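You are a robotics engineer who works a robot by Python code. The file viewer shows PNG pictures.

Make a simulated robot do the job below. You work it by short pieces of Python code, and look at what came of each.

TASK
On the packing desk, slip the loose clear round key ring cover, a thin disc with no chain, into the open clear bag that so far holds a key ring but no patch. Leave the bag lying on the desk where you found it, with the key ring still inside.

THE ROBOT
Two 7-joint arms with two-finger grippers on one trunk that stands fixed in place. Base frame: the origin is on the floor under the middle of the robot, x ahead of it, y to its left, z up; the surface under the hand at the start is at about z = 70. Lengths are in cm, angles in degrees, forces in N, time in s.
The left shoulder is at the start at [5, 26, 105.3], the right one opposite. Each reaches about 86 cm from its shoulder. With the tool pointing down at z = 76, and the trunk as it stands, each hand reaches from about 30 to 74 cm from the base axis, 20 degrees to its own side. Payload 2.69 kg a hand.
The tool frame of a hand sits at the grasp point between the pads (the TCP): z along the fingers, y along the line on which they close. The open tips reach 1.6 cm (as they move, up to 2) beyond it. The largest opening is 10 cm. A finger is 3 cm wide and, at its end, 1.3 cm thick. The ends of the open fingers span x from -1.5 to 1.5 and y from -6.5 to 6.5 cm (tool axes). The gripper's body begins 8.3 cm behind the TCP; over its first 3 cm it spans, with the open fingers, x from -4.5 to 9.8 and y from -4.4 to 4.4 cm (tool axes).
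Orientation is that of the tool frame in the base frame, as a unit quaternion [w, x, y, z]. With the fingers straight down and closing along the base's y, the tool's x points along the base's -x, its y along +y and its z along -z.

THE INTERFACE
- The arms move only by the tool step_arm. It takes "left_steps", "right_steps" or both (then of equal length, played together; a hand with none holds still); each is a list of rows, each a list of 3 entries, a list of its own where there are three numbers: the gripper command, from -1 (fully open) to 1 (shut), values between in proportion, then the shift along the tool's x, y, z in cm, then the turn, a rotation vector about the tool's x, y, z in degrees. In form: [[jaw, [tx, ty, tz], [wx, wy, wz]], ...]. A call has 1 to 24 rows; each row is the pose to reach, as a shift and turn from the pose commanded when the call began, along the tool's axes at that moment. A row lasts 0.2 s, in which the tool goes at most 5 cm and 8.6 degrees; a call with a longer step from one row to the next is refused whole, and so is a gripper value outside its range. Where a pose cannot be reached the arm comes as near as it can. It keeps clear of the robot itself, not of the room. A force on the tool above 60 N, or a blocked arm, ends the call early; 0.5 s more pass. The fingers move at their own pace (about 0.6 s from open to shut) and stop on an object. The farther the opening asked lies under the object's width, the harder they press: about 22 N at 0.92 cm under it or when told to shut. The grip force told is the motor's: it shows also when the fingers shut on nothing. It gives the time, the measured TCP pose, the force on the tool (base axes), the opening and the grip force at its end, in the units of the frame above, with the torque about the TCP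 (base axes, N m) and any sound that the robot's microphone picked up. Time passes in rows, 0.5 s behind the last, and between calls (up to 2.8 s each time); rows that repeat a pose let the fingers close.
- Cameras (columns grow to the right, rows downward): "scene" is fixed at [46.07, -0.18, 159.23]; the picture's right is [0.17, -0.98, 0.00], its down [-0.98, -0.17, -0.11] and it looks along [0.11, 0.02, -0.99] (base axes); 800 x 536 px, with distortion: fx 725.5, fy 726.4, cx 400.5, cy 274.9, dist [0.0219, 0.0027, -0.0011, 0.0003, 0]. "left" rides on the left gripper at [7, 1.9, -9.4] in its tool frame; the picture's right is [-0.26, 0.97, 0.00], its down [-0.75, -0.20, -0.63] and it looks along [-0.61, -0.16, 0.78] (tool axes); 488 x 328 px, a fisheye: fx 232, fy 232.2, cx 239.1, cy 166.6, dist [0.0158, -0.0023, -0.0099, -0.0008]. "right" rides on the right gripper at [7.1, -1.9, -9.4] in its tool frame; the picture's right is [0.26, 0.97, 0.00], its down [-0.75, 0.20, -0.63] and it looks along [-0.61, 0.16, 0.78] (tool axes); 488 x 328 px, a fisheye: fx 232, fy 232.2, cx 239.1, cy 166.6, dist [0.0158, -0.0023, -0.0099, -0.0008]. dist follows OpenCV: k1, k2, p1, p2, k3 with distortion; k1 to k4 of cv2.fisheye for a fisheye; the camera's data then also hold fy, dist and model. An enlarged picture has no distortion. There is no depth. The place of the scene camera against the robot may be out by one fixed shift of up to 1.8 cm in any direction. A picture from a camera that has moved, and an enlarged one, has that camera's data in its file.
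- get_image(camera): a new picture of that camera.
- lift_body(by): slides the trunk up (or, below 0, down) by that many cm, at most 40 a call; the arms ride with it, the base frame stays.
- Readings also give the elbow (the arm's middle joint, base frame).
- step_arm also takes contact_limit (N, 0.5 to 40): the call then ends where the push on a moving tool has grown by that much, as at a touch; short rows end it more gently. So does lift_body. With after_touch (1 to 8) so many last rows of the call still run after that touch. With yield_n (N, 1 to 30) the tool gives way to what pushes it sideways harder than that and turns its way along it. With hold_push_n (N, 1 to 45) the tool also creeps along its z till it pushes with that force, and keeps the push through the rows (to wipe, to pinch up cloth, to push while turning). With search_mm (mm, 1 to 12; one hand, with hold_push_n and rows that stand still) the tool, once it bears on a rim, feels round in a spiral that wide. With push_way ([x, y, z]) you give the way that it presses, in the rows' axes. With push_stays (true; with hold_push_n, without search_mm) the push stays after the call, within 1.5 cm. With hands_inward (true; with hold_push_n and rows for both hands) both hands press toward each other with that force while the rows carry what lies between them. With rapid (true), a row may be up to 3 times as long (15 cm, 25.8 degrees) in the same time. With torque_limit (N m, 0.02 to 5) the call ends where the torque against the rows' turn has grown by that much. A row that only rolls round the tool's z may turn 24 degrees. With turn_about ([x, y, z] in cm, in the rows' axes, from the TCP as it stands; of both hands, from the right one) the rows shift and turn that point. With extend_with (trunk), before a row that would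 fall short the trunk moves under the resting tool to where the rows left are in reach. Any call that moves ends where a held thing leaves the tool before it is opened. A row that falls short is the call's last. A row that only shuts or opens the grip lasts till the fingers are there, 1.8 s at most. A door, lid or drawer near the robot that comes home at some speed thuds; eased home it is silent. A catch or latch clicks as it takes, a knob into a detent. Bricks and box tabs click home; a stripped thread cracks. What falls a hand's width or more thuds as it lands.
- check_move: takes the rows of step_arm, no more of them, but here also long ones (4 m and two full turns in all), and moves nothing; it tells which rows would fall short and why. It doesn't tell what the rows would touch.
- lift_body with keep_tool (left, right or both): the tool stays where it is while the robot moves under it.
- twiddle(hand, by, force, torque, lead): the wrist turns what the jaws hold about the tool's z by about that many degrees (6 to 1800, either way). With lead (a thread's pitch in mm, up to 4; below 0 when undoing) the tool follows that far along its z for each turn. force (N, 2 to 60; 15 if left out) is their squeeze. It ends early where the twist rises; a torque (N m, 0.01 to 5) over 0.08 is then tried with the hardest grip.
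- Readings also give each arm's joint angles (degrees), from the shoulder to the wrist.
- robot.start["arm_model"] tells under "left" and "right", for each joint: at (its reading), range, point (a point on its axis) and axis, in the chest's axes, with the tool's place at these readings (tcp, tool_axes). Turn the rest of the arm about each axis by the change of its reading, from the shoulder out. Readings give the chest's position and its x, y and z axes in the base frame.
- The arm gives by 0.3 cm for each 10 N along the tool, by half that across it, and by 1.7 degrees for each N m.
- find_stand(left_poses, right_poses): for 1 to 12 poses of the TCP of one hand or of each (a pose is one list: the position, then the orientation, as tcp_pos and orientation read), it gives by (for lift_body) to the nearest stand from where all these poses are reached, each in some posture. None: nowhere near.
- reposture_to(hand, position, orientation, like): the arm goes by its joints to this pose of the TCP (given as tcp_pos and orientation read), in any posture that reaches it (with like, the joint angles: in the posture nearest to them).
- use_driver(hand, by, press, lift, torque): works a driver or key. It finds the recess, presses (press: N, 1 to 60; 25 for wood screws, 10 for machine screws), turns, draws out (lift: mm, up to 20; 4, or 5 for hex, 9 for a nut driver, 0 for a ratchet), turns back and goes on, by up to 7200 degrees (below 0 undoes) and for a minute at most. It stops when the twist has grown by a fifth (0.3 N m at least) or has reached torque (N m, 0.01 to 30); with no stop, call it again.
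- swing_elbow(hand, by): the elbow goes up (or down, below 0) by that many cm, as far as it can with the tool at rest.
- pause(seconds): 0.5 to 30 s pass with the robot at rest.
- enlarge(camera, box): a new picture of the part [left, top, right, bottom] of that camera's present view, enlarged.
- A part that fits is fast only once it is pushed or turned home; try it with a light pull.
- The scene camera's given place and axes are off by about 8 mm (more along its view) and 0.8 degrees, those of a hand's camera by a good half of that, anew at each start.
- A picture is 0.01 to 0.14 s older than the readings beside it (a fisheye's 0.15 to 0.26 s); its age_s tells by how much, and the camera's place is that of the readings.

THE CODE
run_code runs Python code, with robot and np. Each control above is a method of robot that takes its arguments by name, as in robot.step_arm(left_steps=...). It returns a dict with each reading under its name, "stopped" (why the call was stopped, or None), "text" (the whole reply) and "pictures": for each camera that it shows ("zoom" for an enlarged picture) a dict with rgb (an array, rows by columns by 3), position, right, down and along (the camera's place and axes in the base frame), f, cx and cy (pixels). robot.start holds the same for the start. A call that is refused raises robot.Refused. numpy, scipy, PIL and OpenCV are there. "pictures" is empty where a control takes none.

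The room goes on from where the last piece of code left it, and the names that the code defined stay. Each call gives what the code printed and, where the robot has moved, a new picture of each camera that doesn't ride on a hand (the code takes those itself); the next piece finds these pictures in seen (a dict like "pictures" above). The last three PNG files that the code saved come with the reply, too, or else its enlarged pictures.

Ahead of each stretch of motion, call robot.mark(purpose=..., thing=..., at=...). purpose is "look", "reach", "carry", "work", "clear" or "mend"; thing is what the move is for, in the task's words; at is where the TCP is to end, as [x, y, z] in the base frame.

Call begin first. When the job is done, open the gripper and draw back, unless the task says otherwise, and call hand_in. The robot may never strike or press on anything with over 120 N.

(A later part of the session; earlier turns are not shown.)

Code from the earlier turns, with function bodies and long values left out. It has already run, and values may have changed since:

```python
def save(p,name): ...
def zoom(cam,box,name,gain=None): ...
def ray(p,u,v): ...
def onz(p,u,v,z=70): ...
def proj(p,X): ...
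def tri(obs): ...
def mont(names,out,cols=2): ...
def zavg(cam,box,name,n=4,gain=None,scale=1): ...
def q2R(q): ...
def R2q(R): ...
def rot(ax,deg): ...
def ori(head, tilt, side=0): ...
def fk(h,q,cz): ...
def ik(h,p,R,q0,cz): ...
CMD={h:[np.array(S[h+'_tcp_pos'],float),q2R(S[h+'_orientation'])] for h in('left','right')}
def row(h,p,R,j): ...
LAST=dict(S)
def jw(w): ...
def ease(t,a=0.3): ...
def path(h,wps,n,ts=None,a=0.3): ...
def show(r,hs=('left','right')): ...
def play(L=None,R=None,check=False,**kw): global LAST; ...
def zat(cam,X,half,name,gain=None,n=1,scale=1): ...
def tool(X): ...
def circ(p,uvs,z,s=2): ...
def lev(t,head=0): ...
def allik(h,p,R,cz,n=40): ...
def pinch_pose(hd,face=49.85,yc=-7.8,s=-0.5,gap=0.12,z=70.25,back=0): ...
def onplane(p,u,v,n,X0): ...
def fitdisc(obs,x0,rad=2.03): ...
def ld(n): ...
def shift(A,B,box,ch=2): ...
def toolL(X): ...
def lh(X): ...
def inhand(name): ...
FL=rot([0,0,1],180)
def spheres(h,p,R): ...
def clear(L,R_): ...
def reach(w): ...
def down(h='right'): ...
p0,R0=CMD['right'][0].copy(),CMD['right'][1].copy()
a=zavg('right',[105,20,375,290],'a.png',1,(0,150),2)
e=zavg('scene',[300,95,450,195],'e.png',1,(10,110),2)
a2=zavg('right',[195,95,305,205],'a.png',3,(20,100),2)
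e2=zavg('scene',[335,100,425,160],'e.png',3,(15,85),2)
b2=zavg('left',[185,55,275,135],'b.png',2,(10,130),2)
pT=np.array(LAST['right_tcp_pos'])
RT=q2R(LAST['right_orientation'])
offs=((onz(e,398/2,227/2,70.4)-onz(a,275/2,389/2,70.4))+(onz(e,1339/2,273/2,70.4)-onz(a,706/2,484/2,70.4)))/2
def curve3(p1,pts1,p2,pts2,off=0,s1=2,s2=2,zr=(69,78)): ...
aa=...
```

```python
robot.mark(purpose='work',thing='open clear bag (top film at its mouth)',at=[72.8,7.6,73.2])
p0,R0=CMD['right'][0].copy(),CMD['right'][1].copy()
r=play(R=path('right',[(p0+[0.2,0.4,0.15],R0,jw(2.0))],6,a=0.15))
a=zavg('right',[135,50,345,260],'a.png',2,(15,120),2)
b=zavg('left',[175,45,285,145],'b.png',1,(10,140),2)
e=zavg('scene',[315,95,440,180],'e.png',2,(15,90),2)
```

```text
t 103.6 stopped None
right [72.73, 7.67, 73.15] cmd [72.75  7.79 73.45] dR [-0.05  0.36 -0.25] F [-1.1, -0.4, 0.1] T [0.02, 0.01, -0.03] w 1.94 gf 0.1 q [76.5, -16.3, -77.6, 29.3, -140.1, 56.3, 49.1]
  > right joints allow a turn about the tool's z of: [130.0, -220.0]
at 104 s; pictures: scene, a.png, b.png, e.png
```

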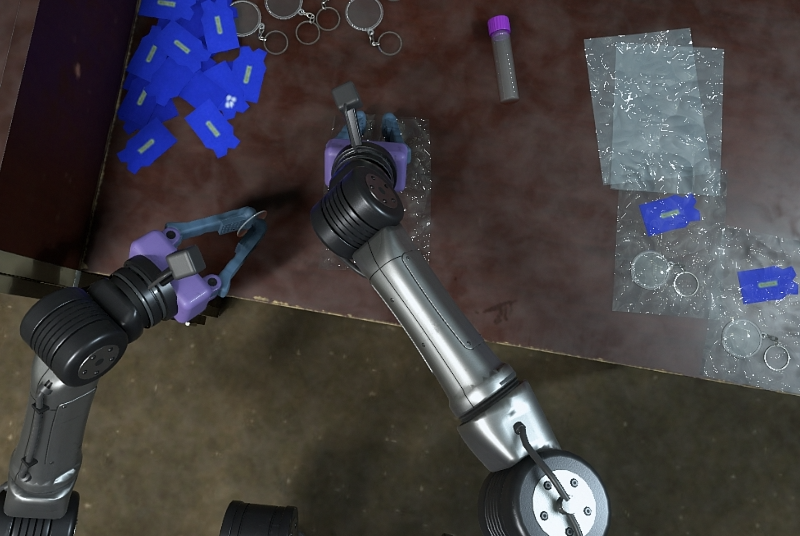

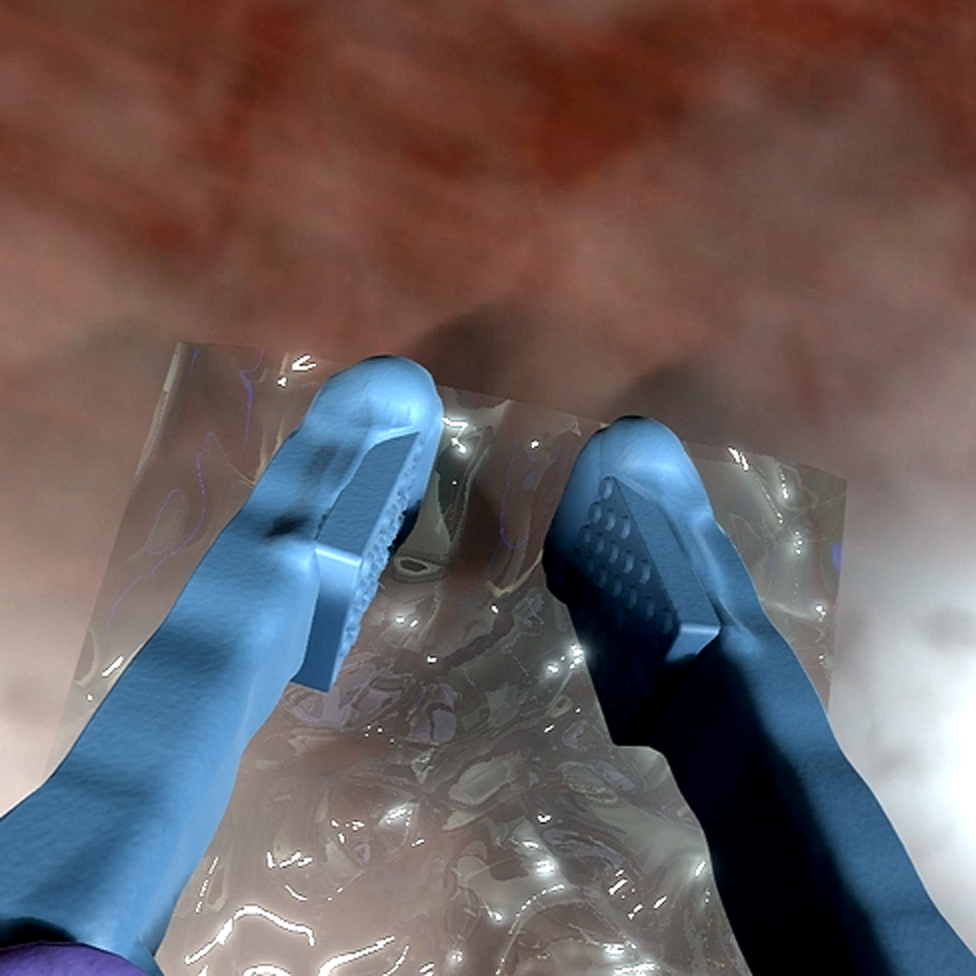

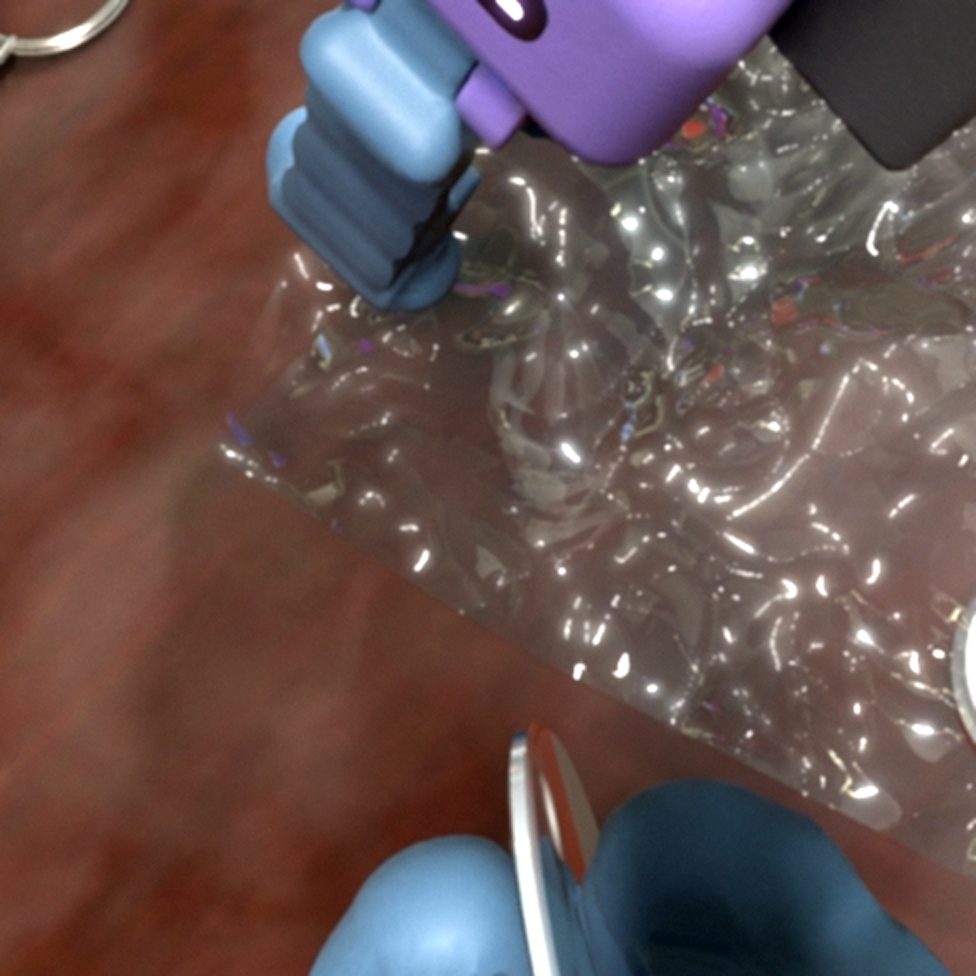

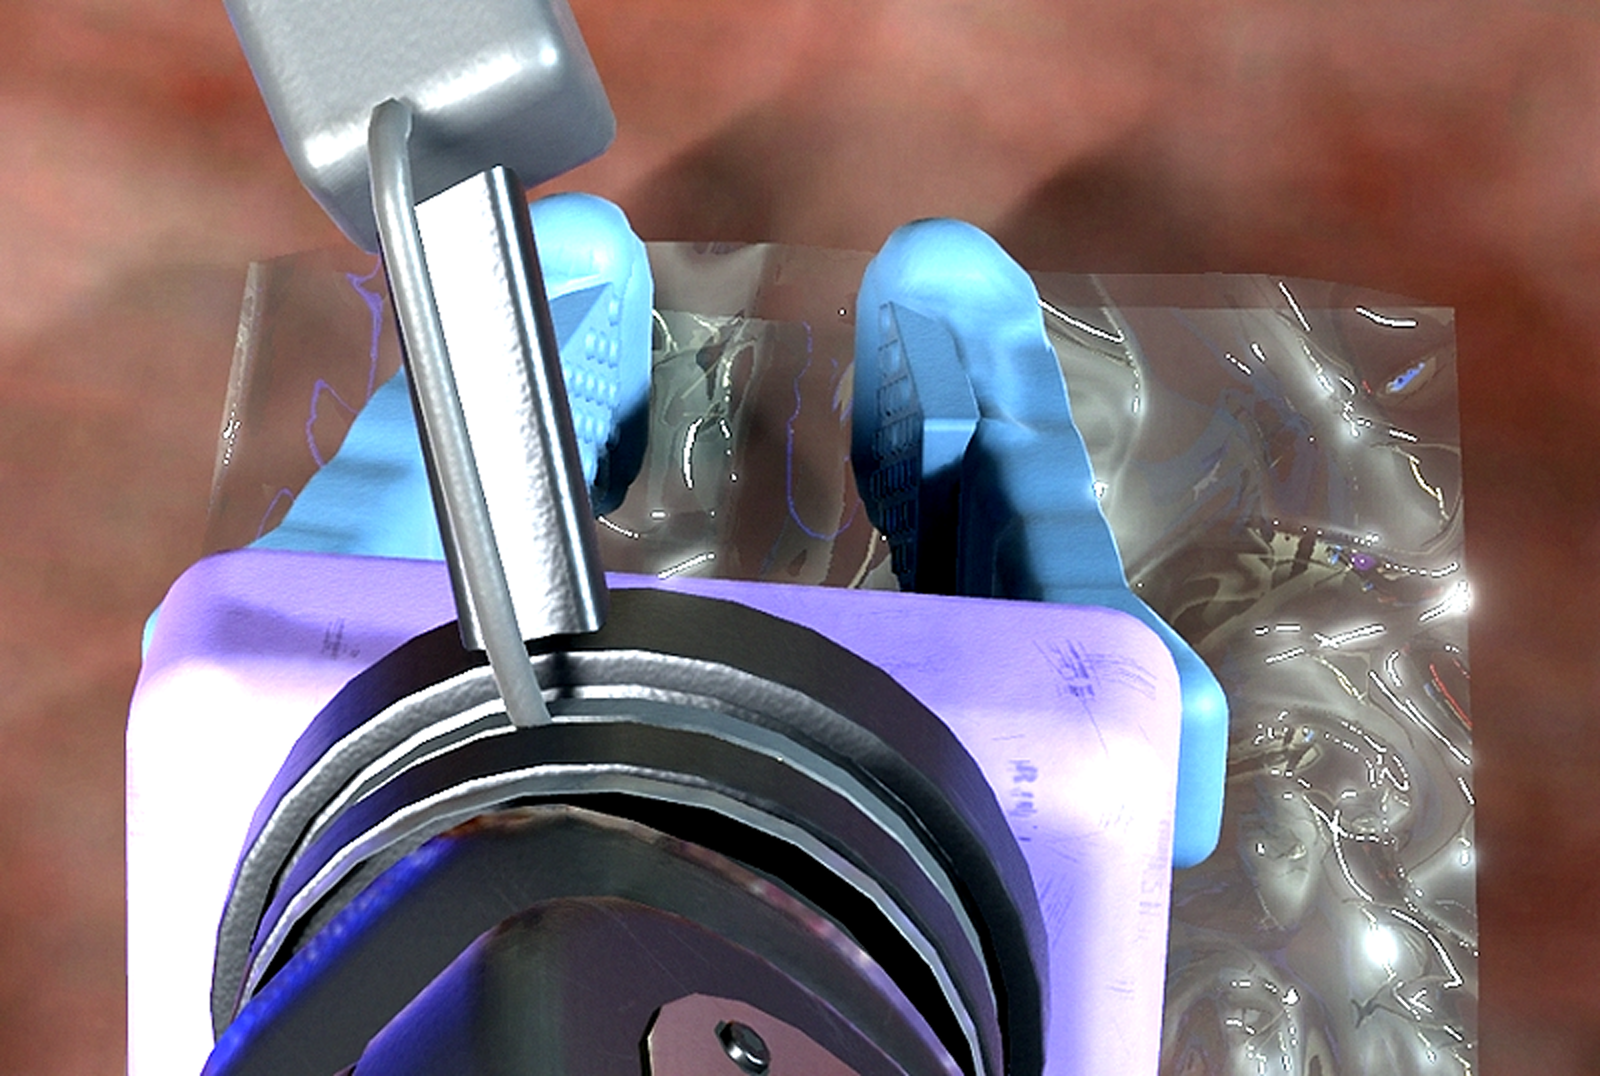

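```python
print('seam',onz(a,846/2,481/2,70.5),onz(a,836/2,640/2,70.5),onz(a,178/2,342/2,70.5),onz(e,1453/2,308/2,70.5),onz(e,1465/2,560/2,70.5),onz(e,250/2,262/2,70.5))
p0,R0=CMD['right'][0].copy(),CMD['right'][1].copy()
RS=ori(10,35)@FL;PS=np.array([73.05,2.05,72.35])
robot.mark(purpose='reach',thing='open clear bag (right seam near its mouth)',at=[float(x) for x in PS])
pr=path('right',[(p0+[0,-0.2,1.6],R0,jw(2.4)),(PS+[0,1.5,2.2],ori(9,36)@FL,jw(3.4)),(PS+[0,0,1.3],RS,jw(3.4))],9)
if play(R=pr,check=True).startswith('every'):
    r=play(R=pr)
    a=zavg('right',[60,20,330,290],'a.png',1,(15,130),2)
    b=zavg('left',[160,30,280,140],'b.png',1,(10,140),2)
    e=zavg('scene',[315,95,450,185],'e.png',1,(15,90),2)
```

```text
seam [75.51  1.42 70.5 ] [72.84  0.81 70.5 ] [74.1  12.58 70.5 ] [76.16  1.45 70.5 ] [73.64  0.9  70.5 ] [74.56 13.31 70.5 ]
every row is in reach
t 105.8 stopped None
right [73.15, 1.8, 73.32] cmd [73.05  2.05 73.65] dR [ 0.04  0.1  -0.25] F [0.1, 0.1, 0.1] T [-0.01, -0.01, 0.02] w 3.31 gf 0.1 q [76.4, -6.2, -74.4, 38.4, -132.5, 61.1, 38.7]
  > right joints allow a turn about the tool's z of: [140.0, -210.0]
at 106 s; pictures: scene, a.png, b.png, e.png
```

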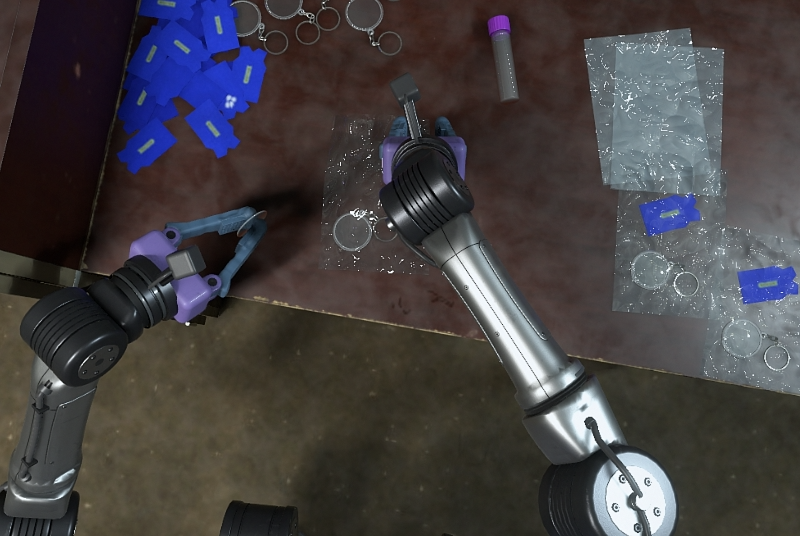

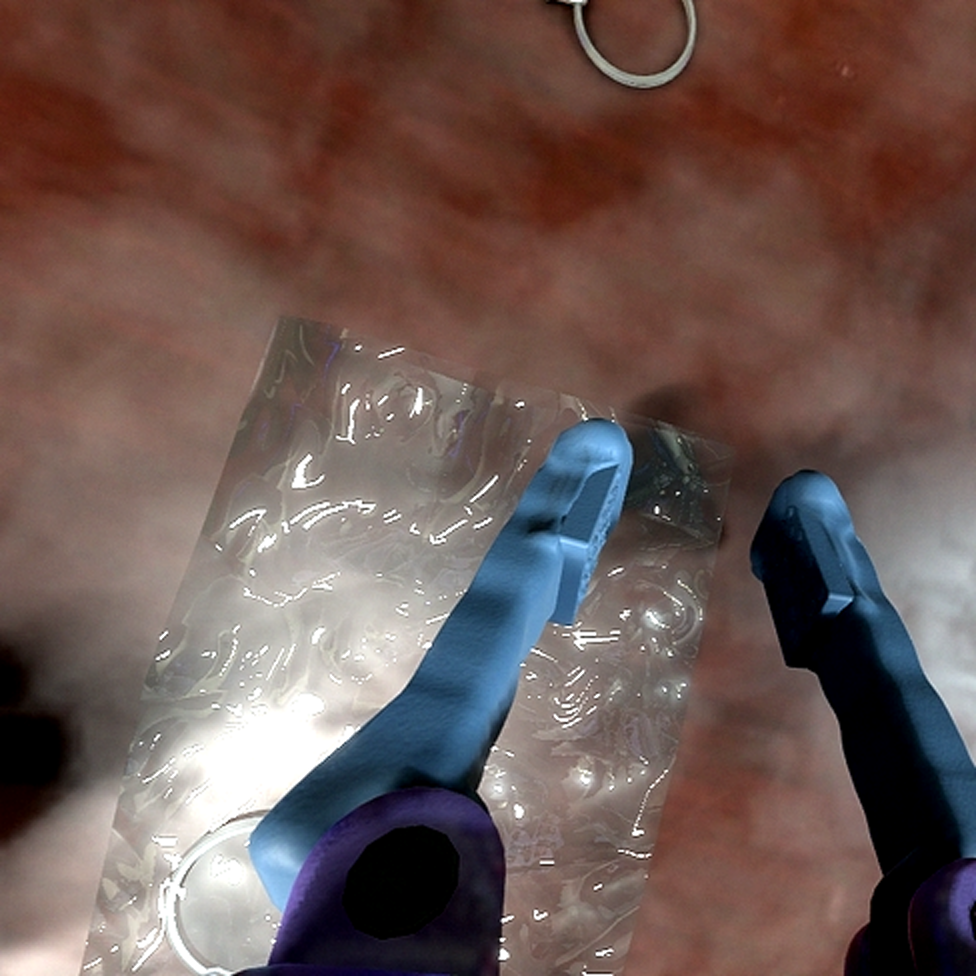

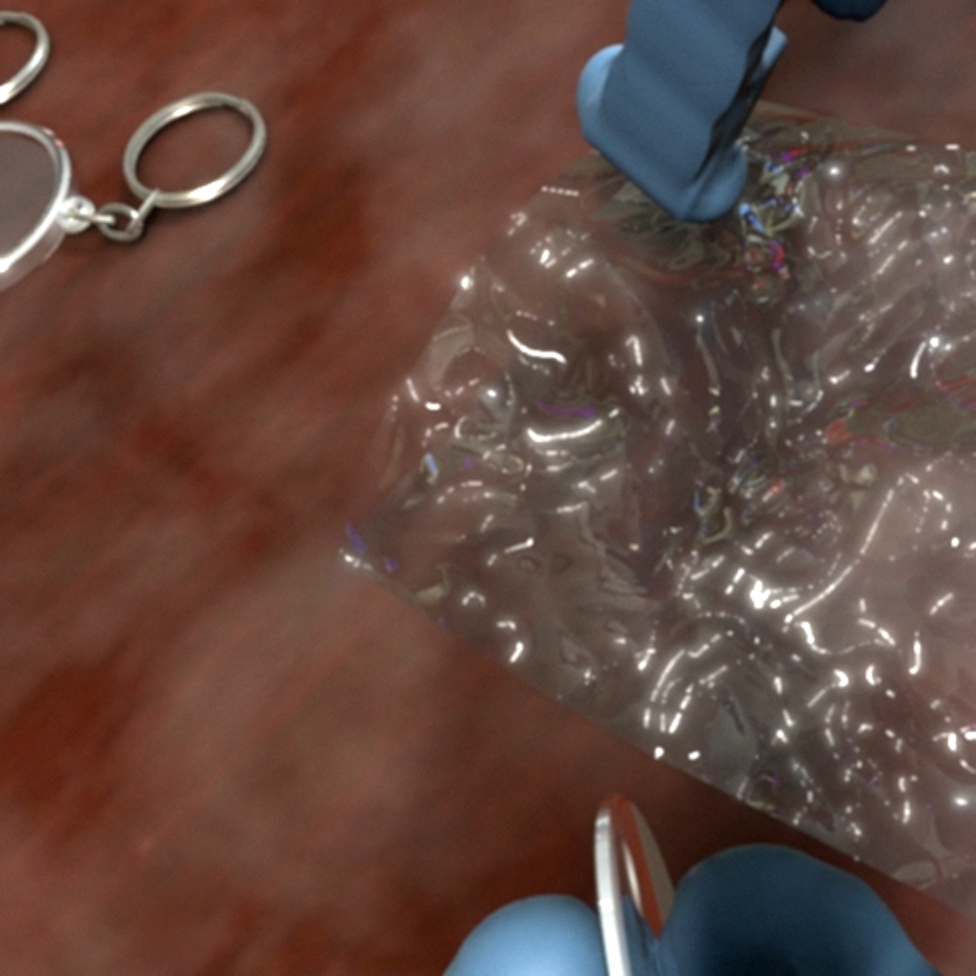

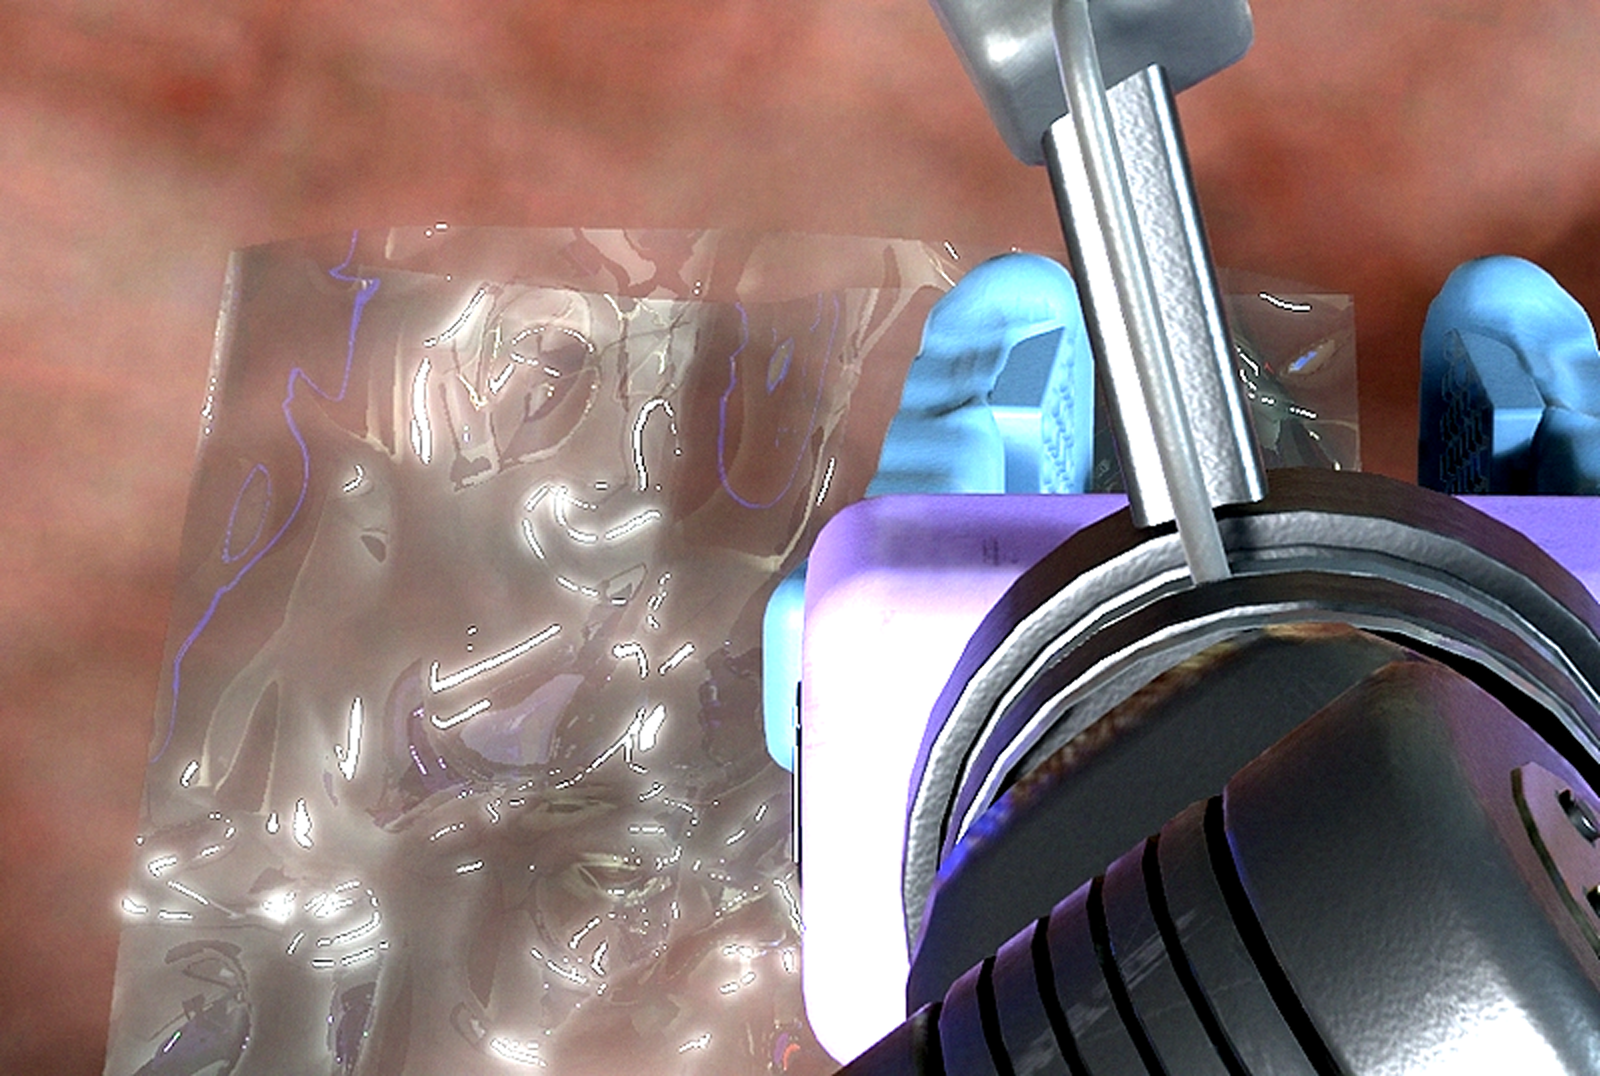

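```python
p0,R0=CMD['right'][0].copy(),CMD['right'][1].copy();lf=-R0[:,1];print(lf)
r=play(R=path('right',[(p0+0.5*lf+[0,0,-1.1],R0,jw(3.4))],4))
p0=CMD['right'][0].copy()
robot.mark(purpose='work',thing='open clear bag (right seam near its mouth)',at=[73,3.9,72.1])
ws=[3.4,3.4,3.4,2.9,2.4,1.9,1.4]
rows=[(p0+lf*(3.4-min(3.4,w+0.2))/2+R0[:,2]*(reach(3.4)-reach(min(3.4,w+0.2))),R0,jw(w)) for w in ws]
r=play(R=rows,hold_push_n=6,push_way=down())
a=zavg('right',[100,40,330,270],'a.png',1,(15,130),2)
b=zavg('left',[160,30,280,140],'b.png',1,(10,140),2)
e=zavg('scene',[315,95,450,185],'e.png',1,(15,90),2)
```

```text
[-0.17  0.98 -0.  ]
t 107.1 stopped None
right [72.91, 2.38, 72.39] cmd [72.96  2.54 72.55] dR [-0.03  0.09 -0.39] F [0.1, 0.4, 0.1] T [0.03, 0.0, 0.02] w 3.31 gf 0.0 q [75.7, -7.3, -74.9, 37.0, -133.0, 60.0, 39.0]
  > right joints allow a turn about the tool's z of: [140.0, -210.0]
t 109.0 stopped None
right [72.94, 3.39, 72.11] cmd [72.94  3.39 72.11] dR [0. 0. 0.] F [-1.1, -1.5, 6.5] T [0.04, 0.03, 0.02] w 1.35 gf 0.1 q [75.8, -9.5, -74.8, 33.7, -132.6, 58.8, 38.1]
  > right joints allow a turn about the tool's z of: [140.0, -210.0]
at 109 s; pictures: scene, a.png, b.png, e.png
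```

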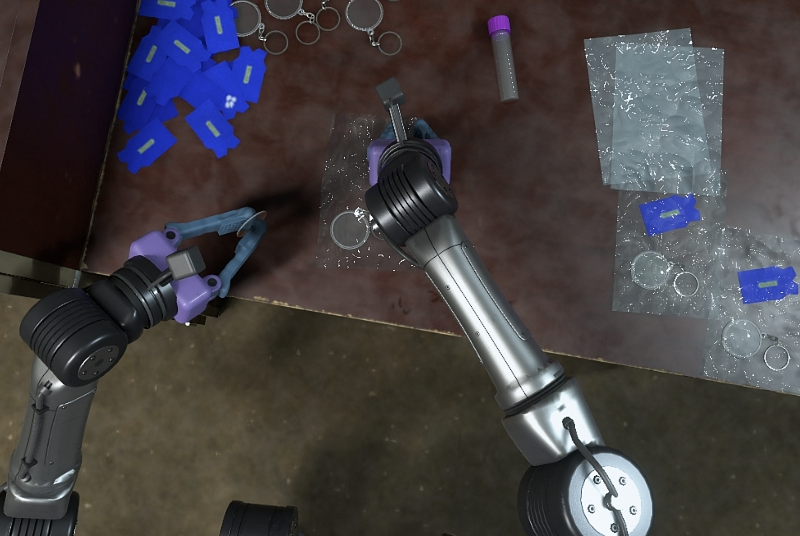

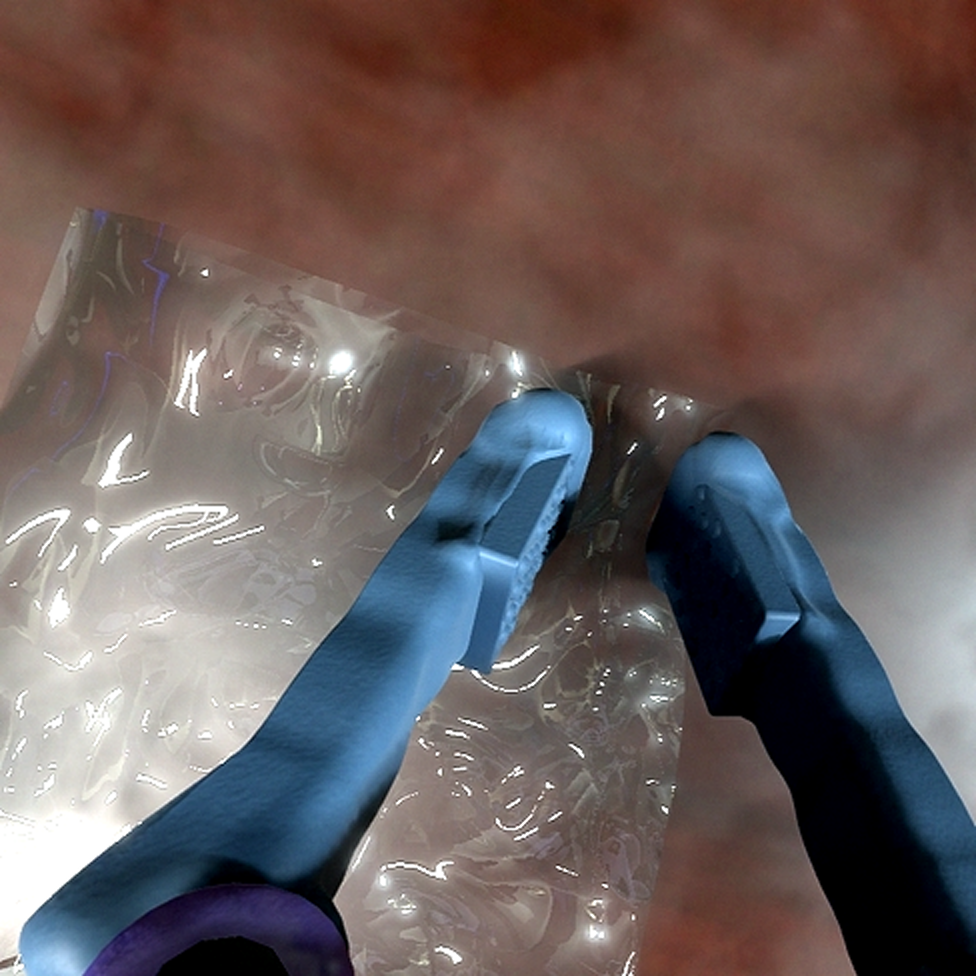

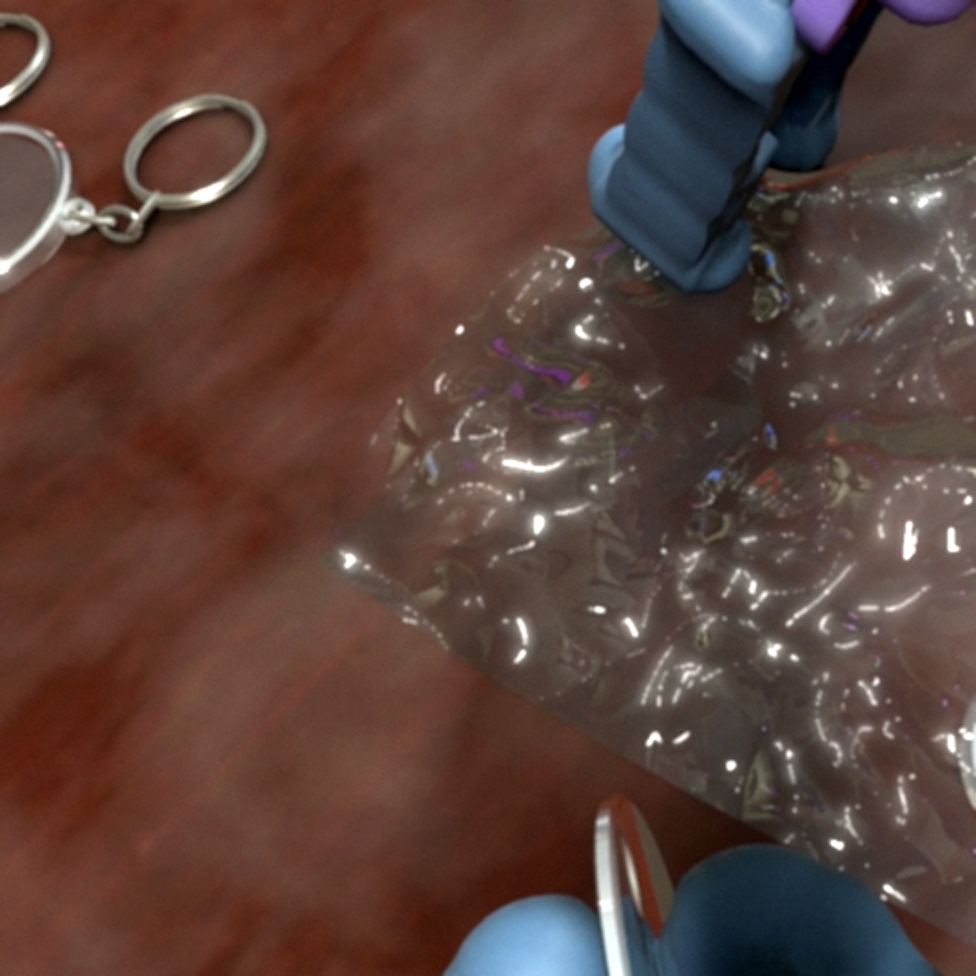

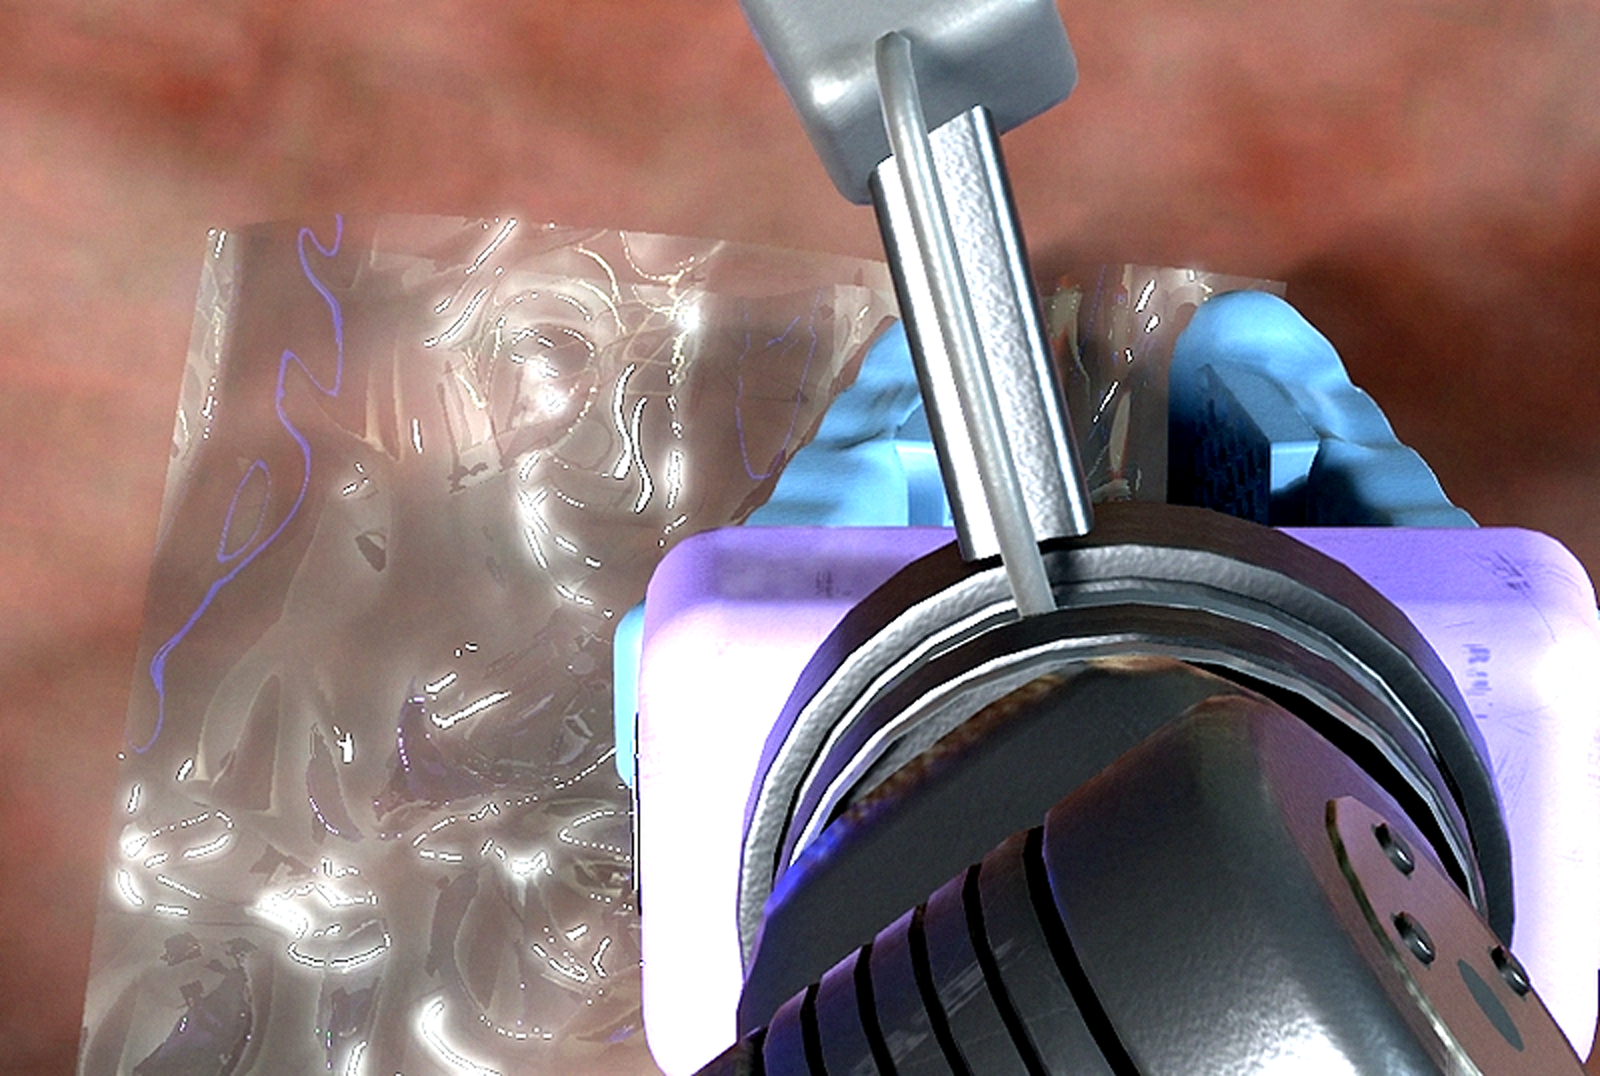

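```python
p0,R0=CMD['right'][0].copy(),CMD['right'][1].copy()
rows=[(p0+lf*s+R0[:,2]*dz,R0,jw(w)) for w,s,dz in [(1.4,0,0.02),(0.9,0.15,0.07),(0.4,0.4,0.15),(0,0.6,0.22),(0,0.65,0.23)]]
r=play(R=rows,hold_push_n=6,push_way=down())
a=zavg('right',[190,100,310,220],'a.png',1,(5,120),2)
b=zavg('left',[160,30,280,140],'b.png',1,(10,140),1.5)
e=zavg('scene',[315,95,450,185],'e.png',1,(15,90),1.5)
```

```text
t 110.2 stopped None
right [72.91, 3.92, 72.02] cmd [72.91  3.92 72.02] dR [0. 0. 0.] F [-0.1, -0.8, 6.9] T [0.03, 0.04, 0.02] w 0.13 gf 22.0 q [75.9, -10.8, -74.8, 31.9, -132.5, 58.0, 37.6]
  > right joints allow a turn about the tool's z of: [140.0, -210.0]
at 111 s; pictures: scene, a.png, b.png, e.png
```

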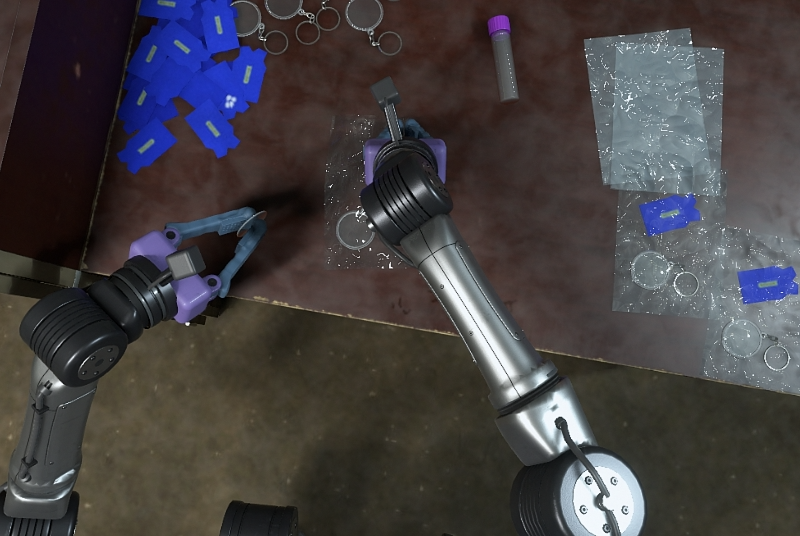

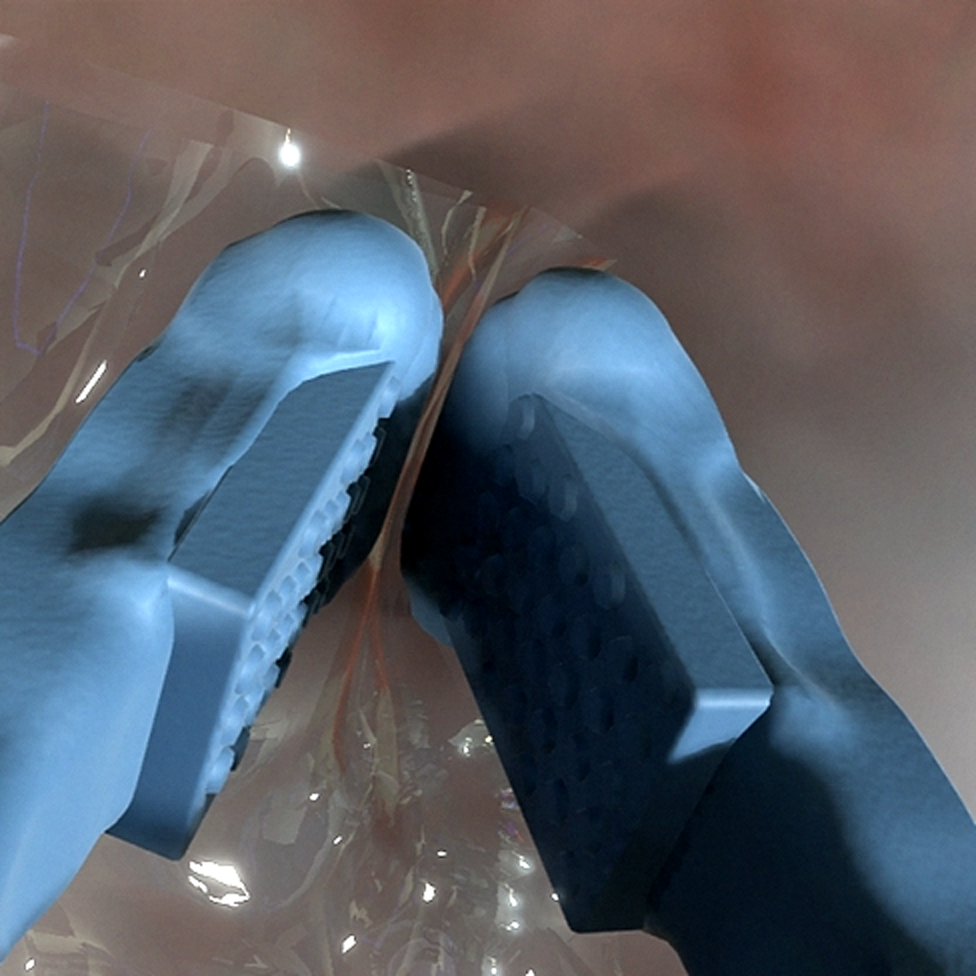

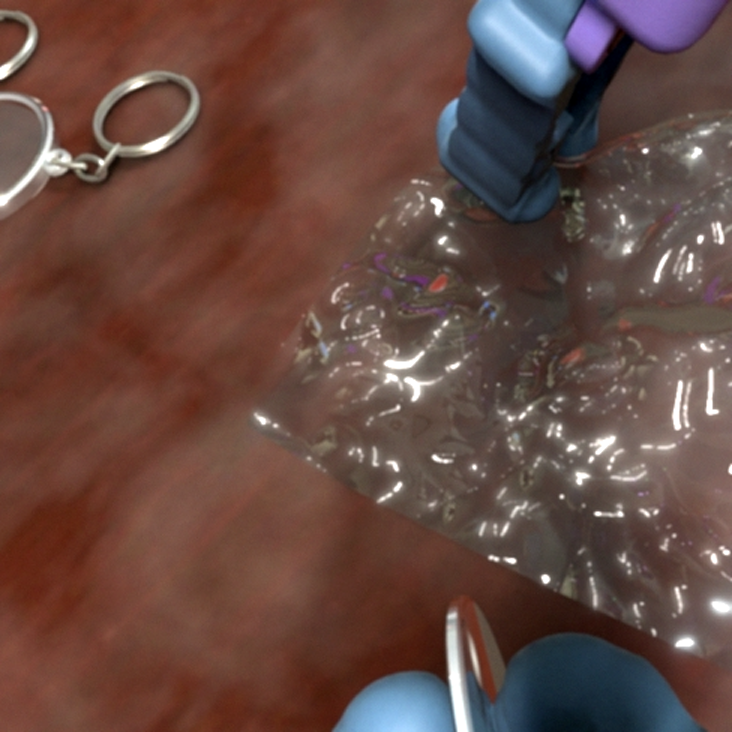

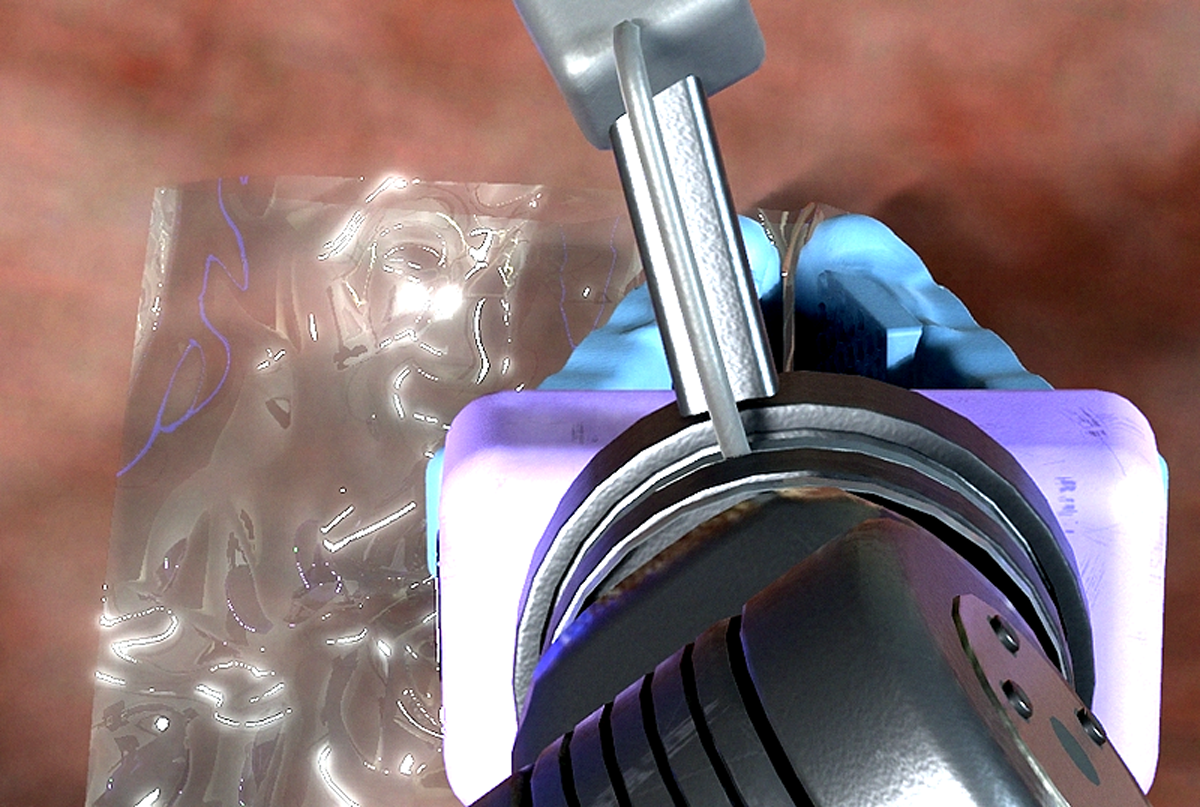

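```python
PP,RP=CMD['right'][0].copy(),CMD['right'][1].copy()
pr=path('right',[(PP+[-0.1,0,2],ori(11,39)@FL,1),([69.5,4.2,80],ori(27,66)@FL,1)],12)
print(min(clear([(CMD['left'][0],CMD['left'][1])]*12,pr)))
if play(R=pr,check=True).startswith('every'):
    robot.mark(purpose='carry',thing='open clear bag (mouth raised)',at=[69.5,4.2,80])
    r=play(R=pr)
    a=zavg('right',[80,20,340,280],'a.png',1,(5,130),2)
    b=zavg('left',[130,0,360,180],'b.png',1,(10,150),2)
    e=zavg('scene',[290,90,470,280],'e.png',1,(15,110),2)
```

```text
10.0
every row is in reach
t 113.4 stopped None
right [69.56, 4.26, 79.63] cmd [69.5  4.2 80. ] dR [-0.46  0.57 -0.18] F [-0.2, 0.1, 0.7] T [0.01, -0.02, -0.02] w 0.13 gf 21.7 q [69.9, 12.3, -77.6, 76.0, -159.5, 43.1, 55.3]
  > right joints allow a turn about the tool's z of: [140.0, -300.0]
at 114 s; pictures: scene, a.png, b.png, e.png
```

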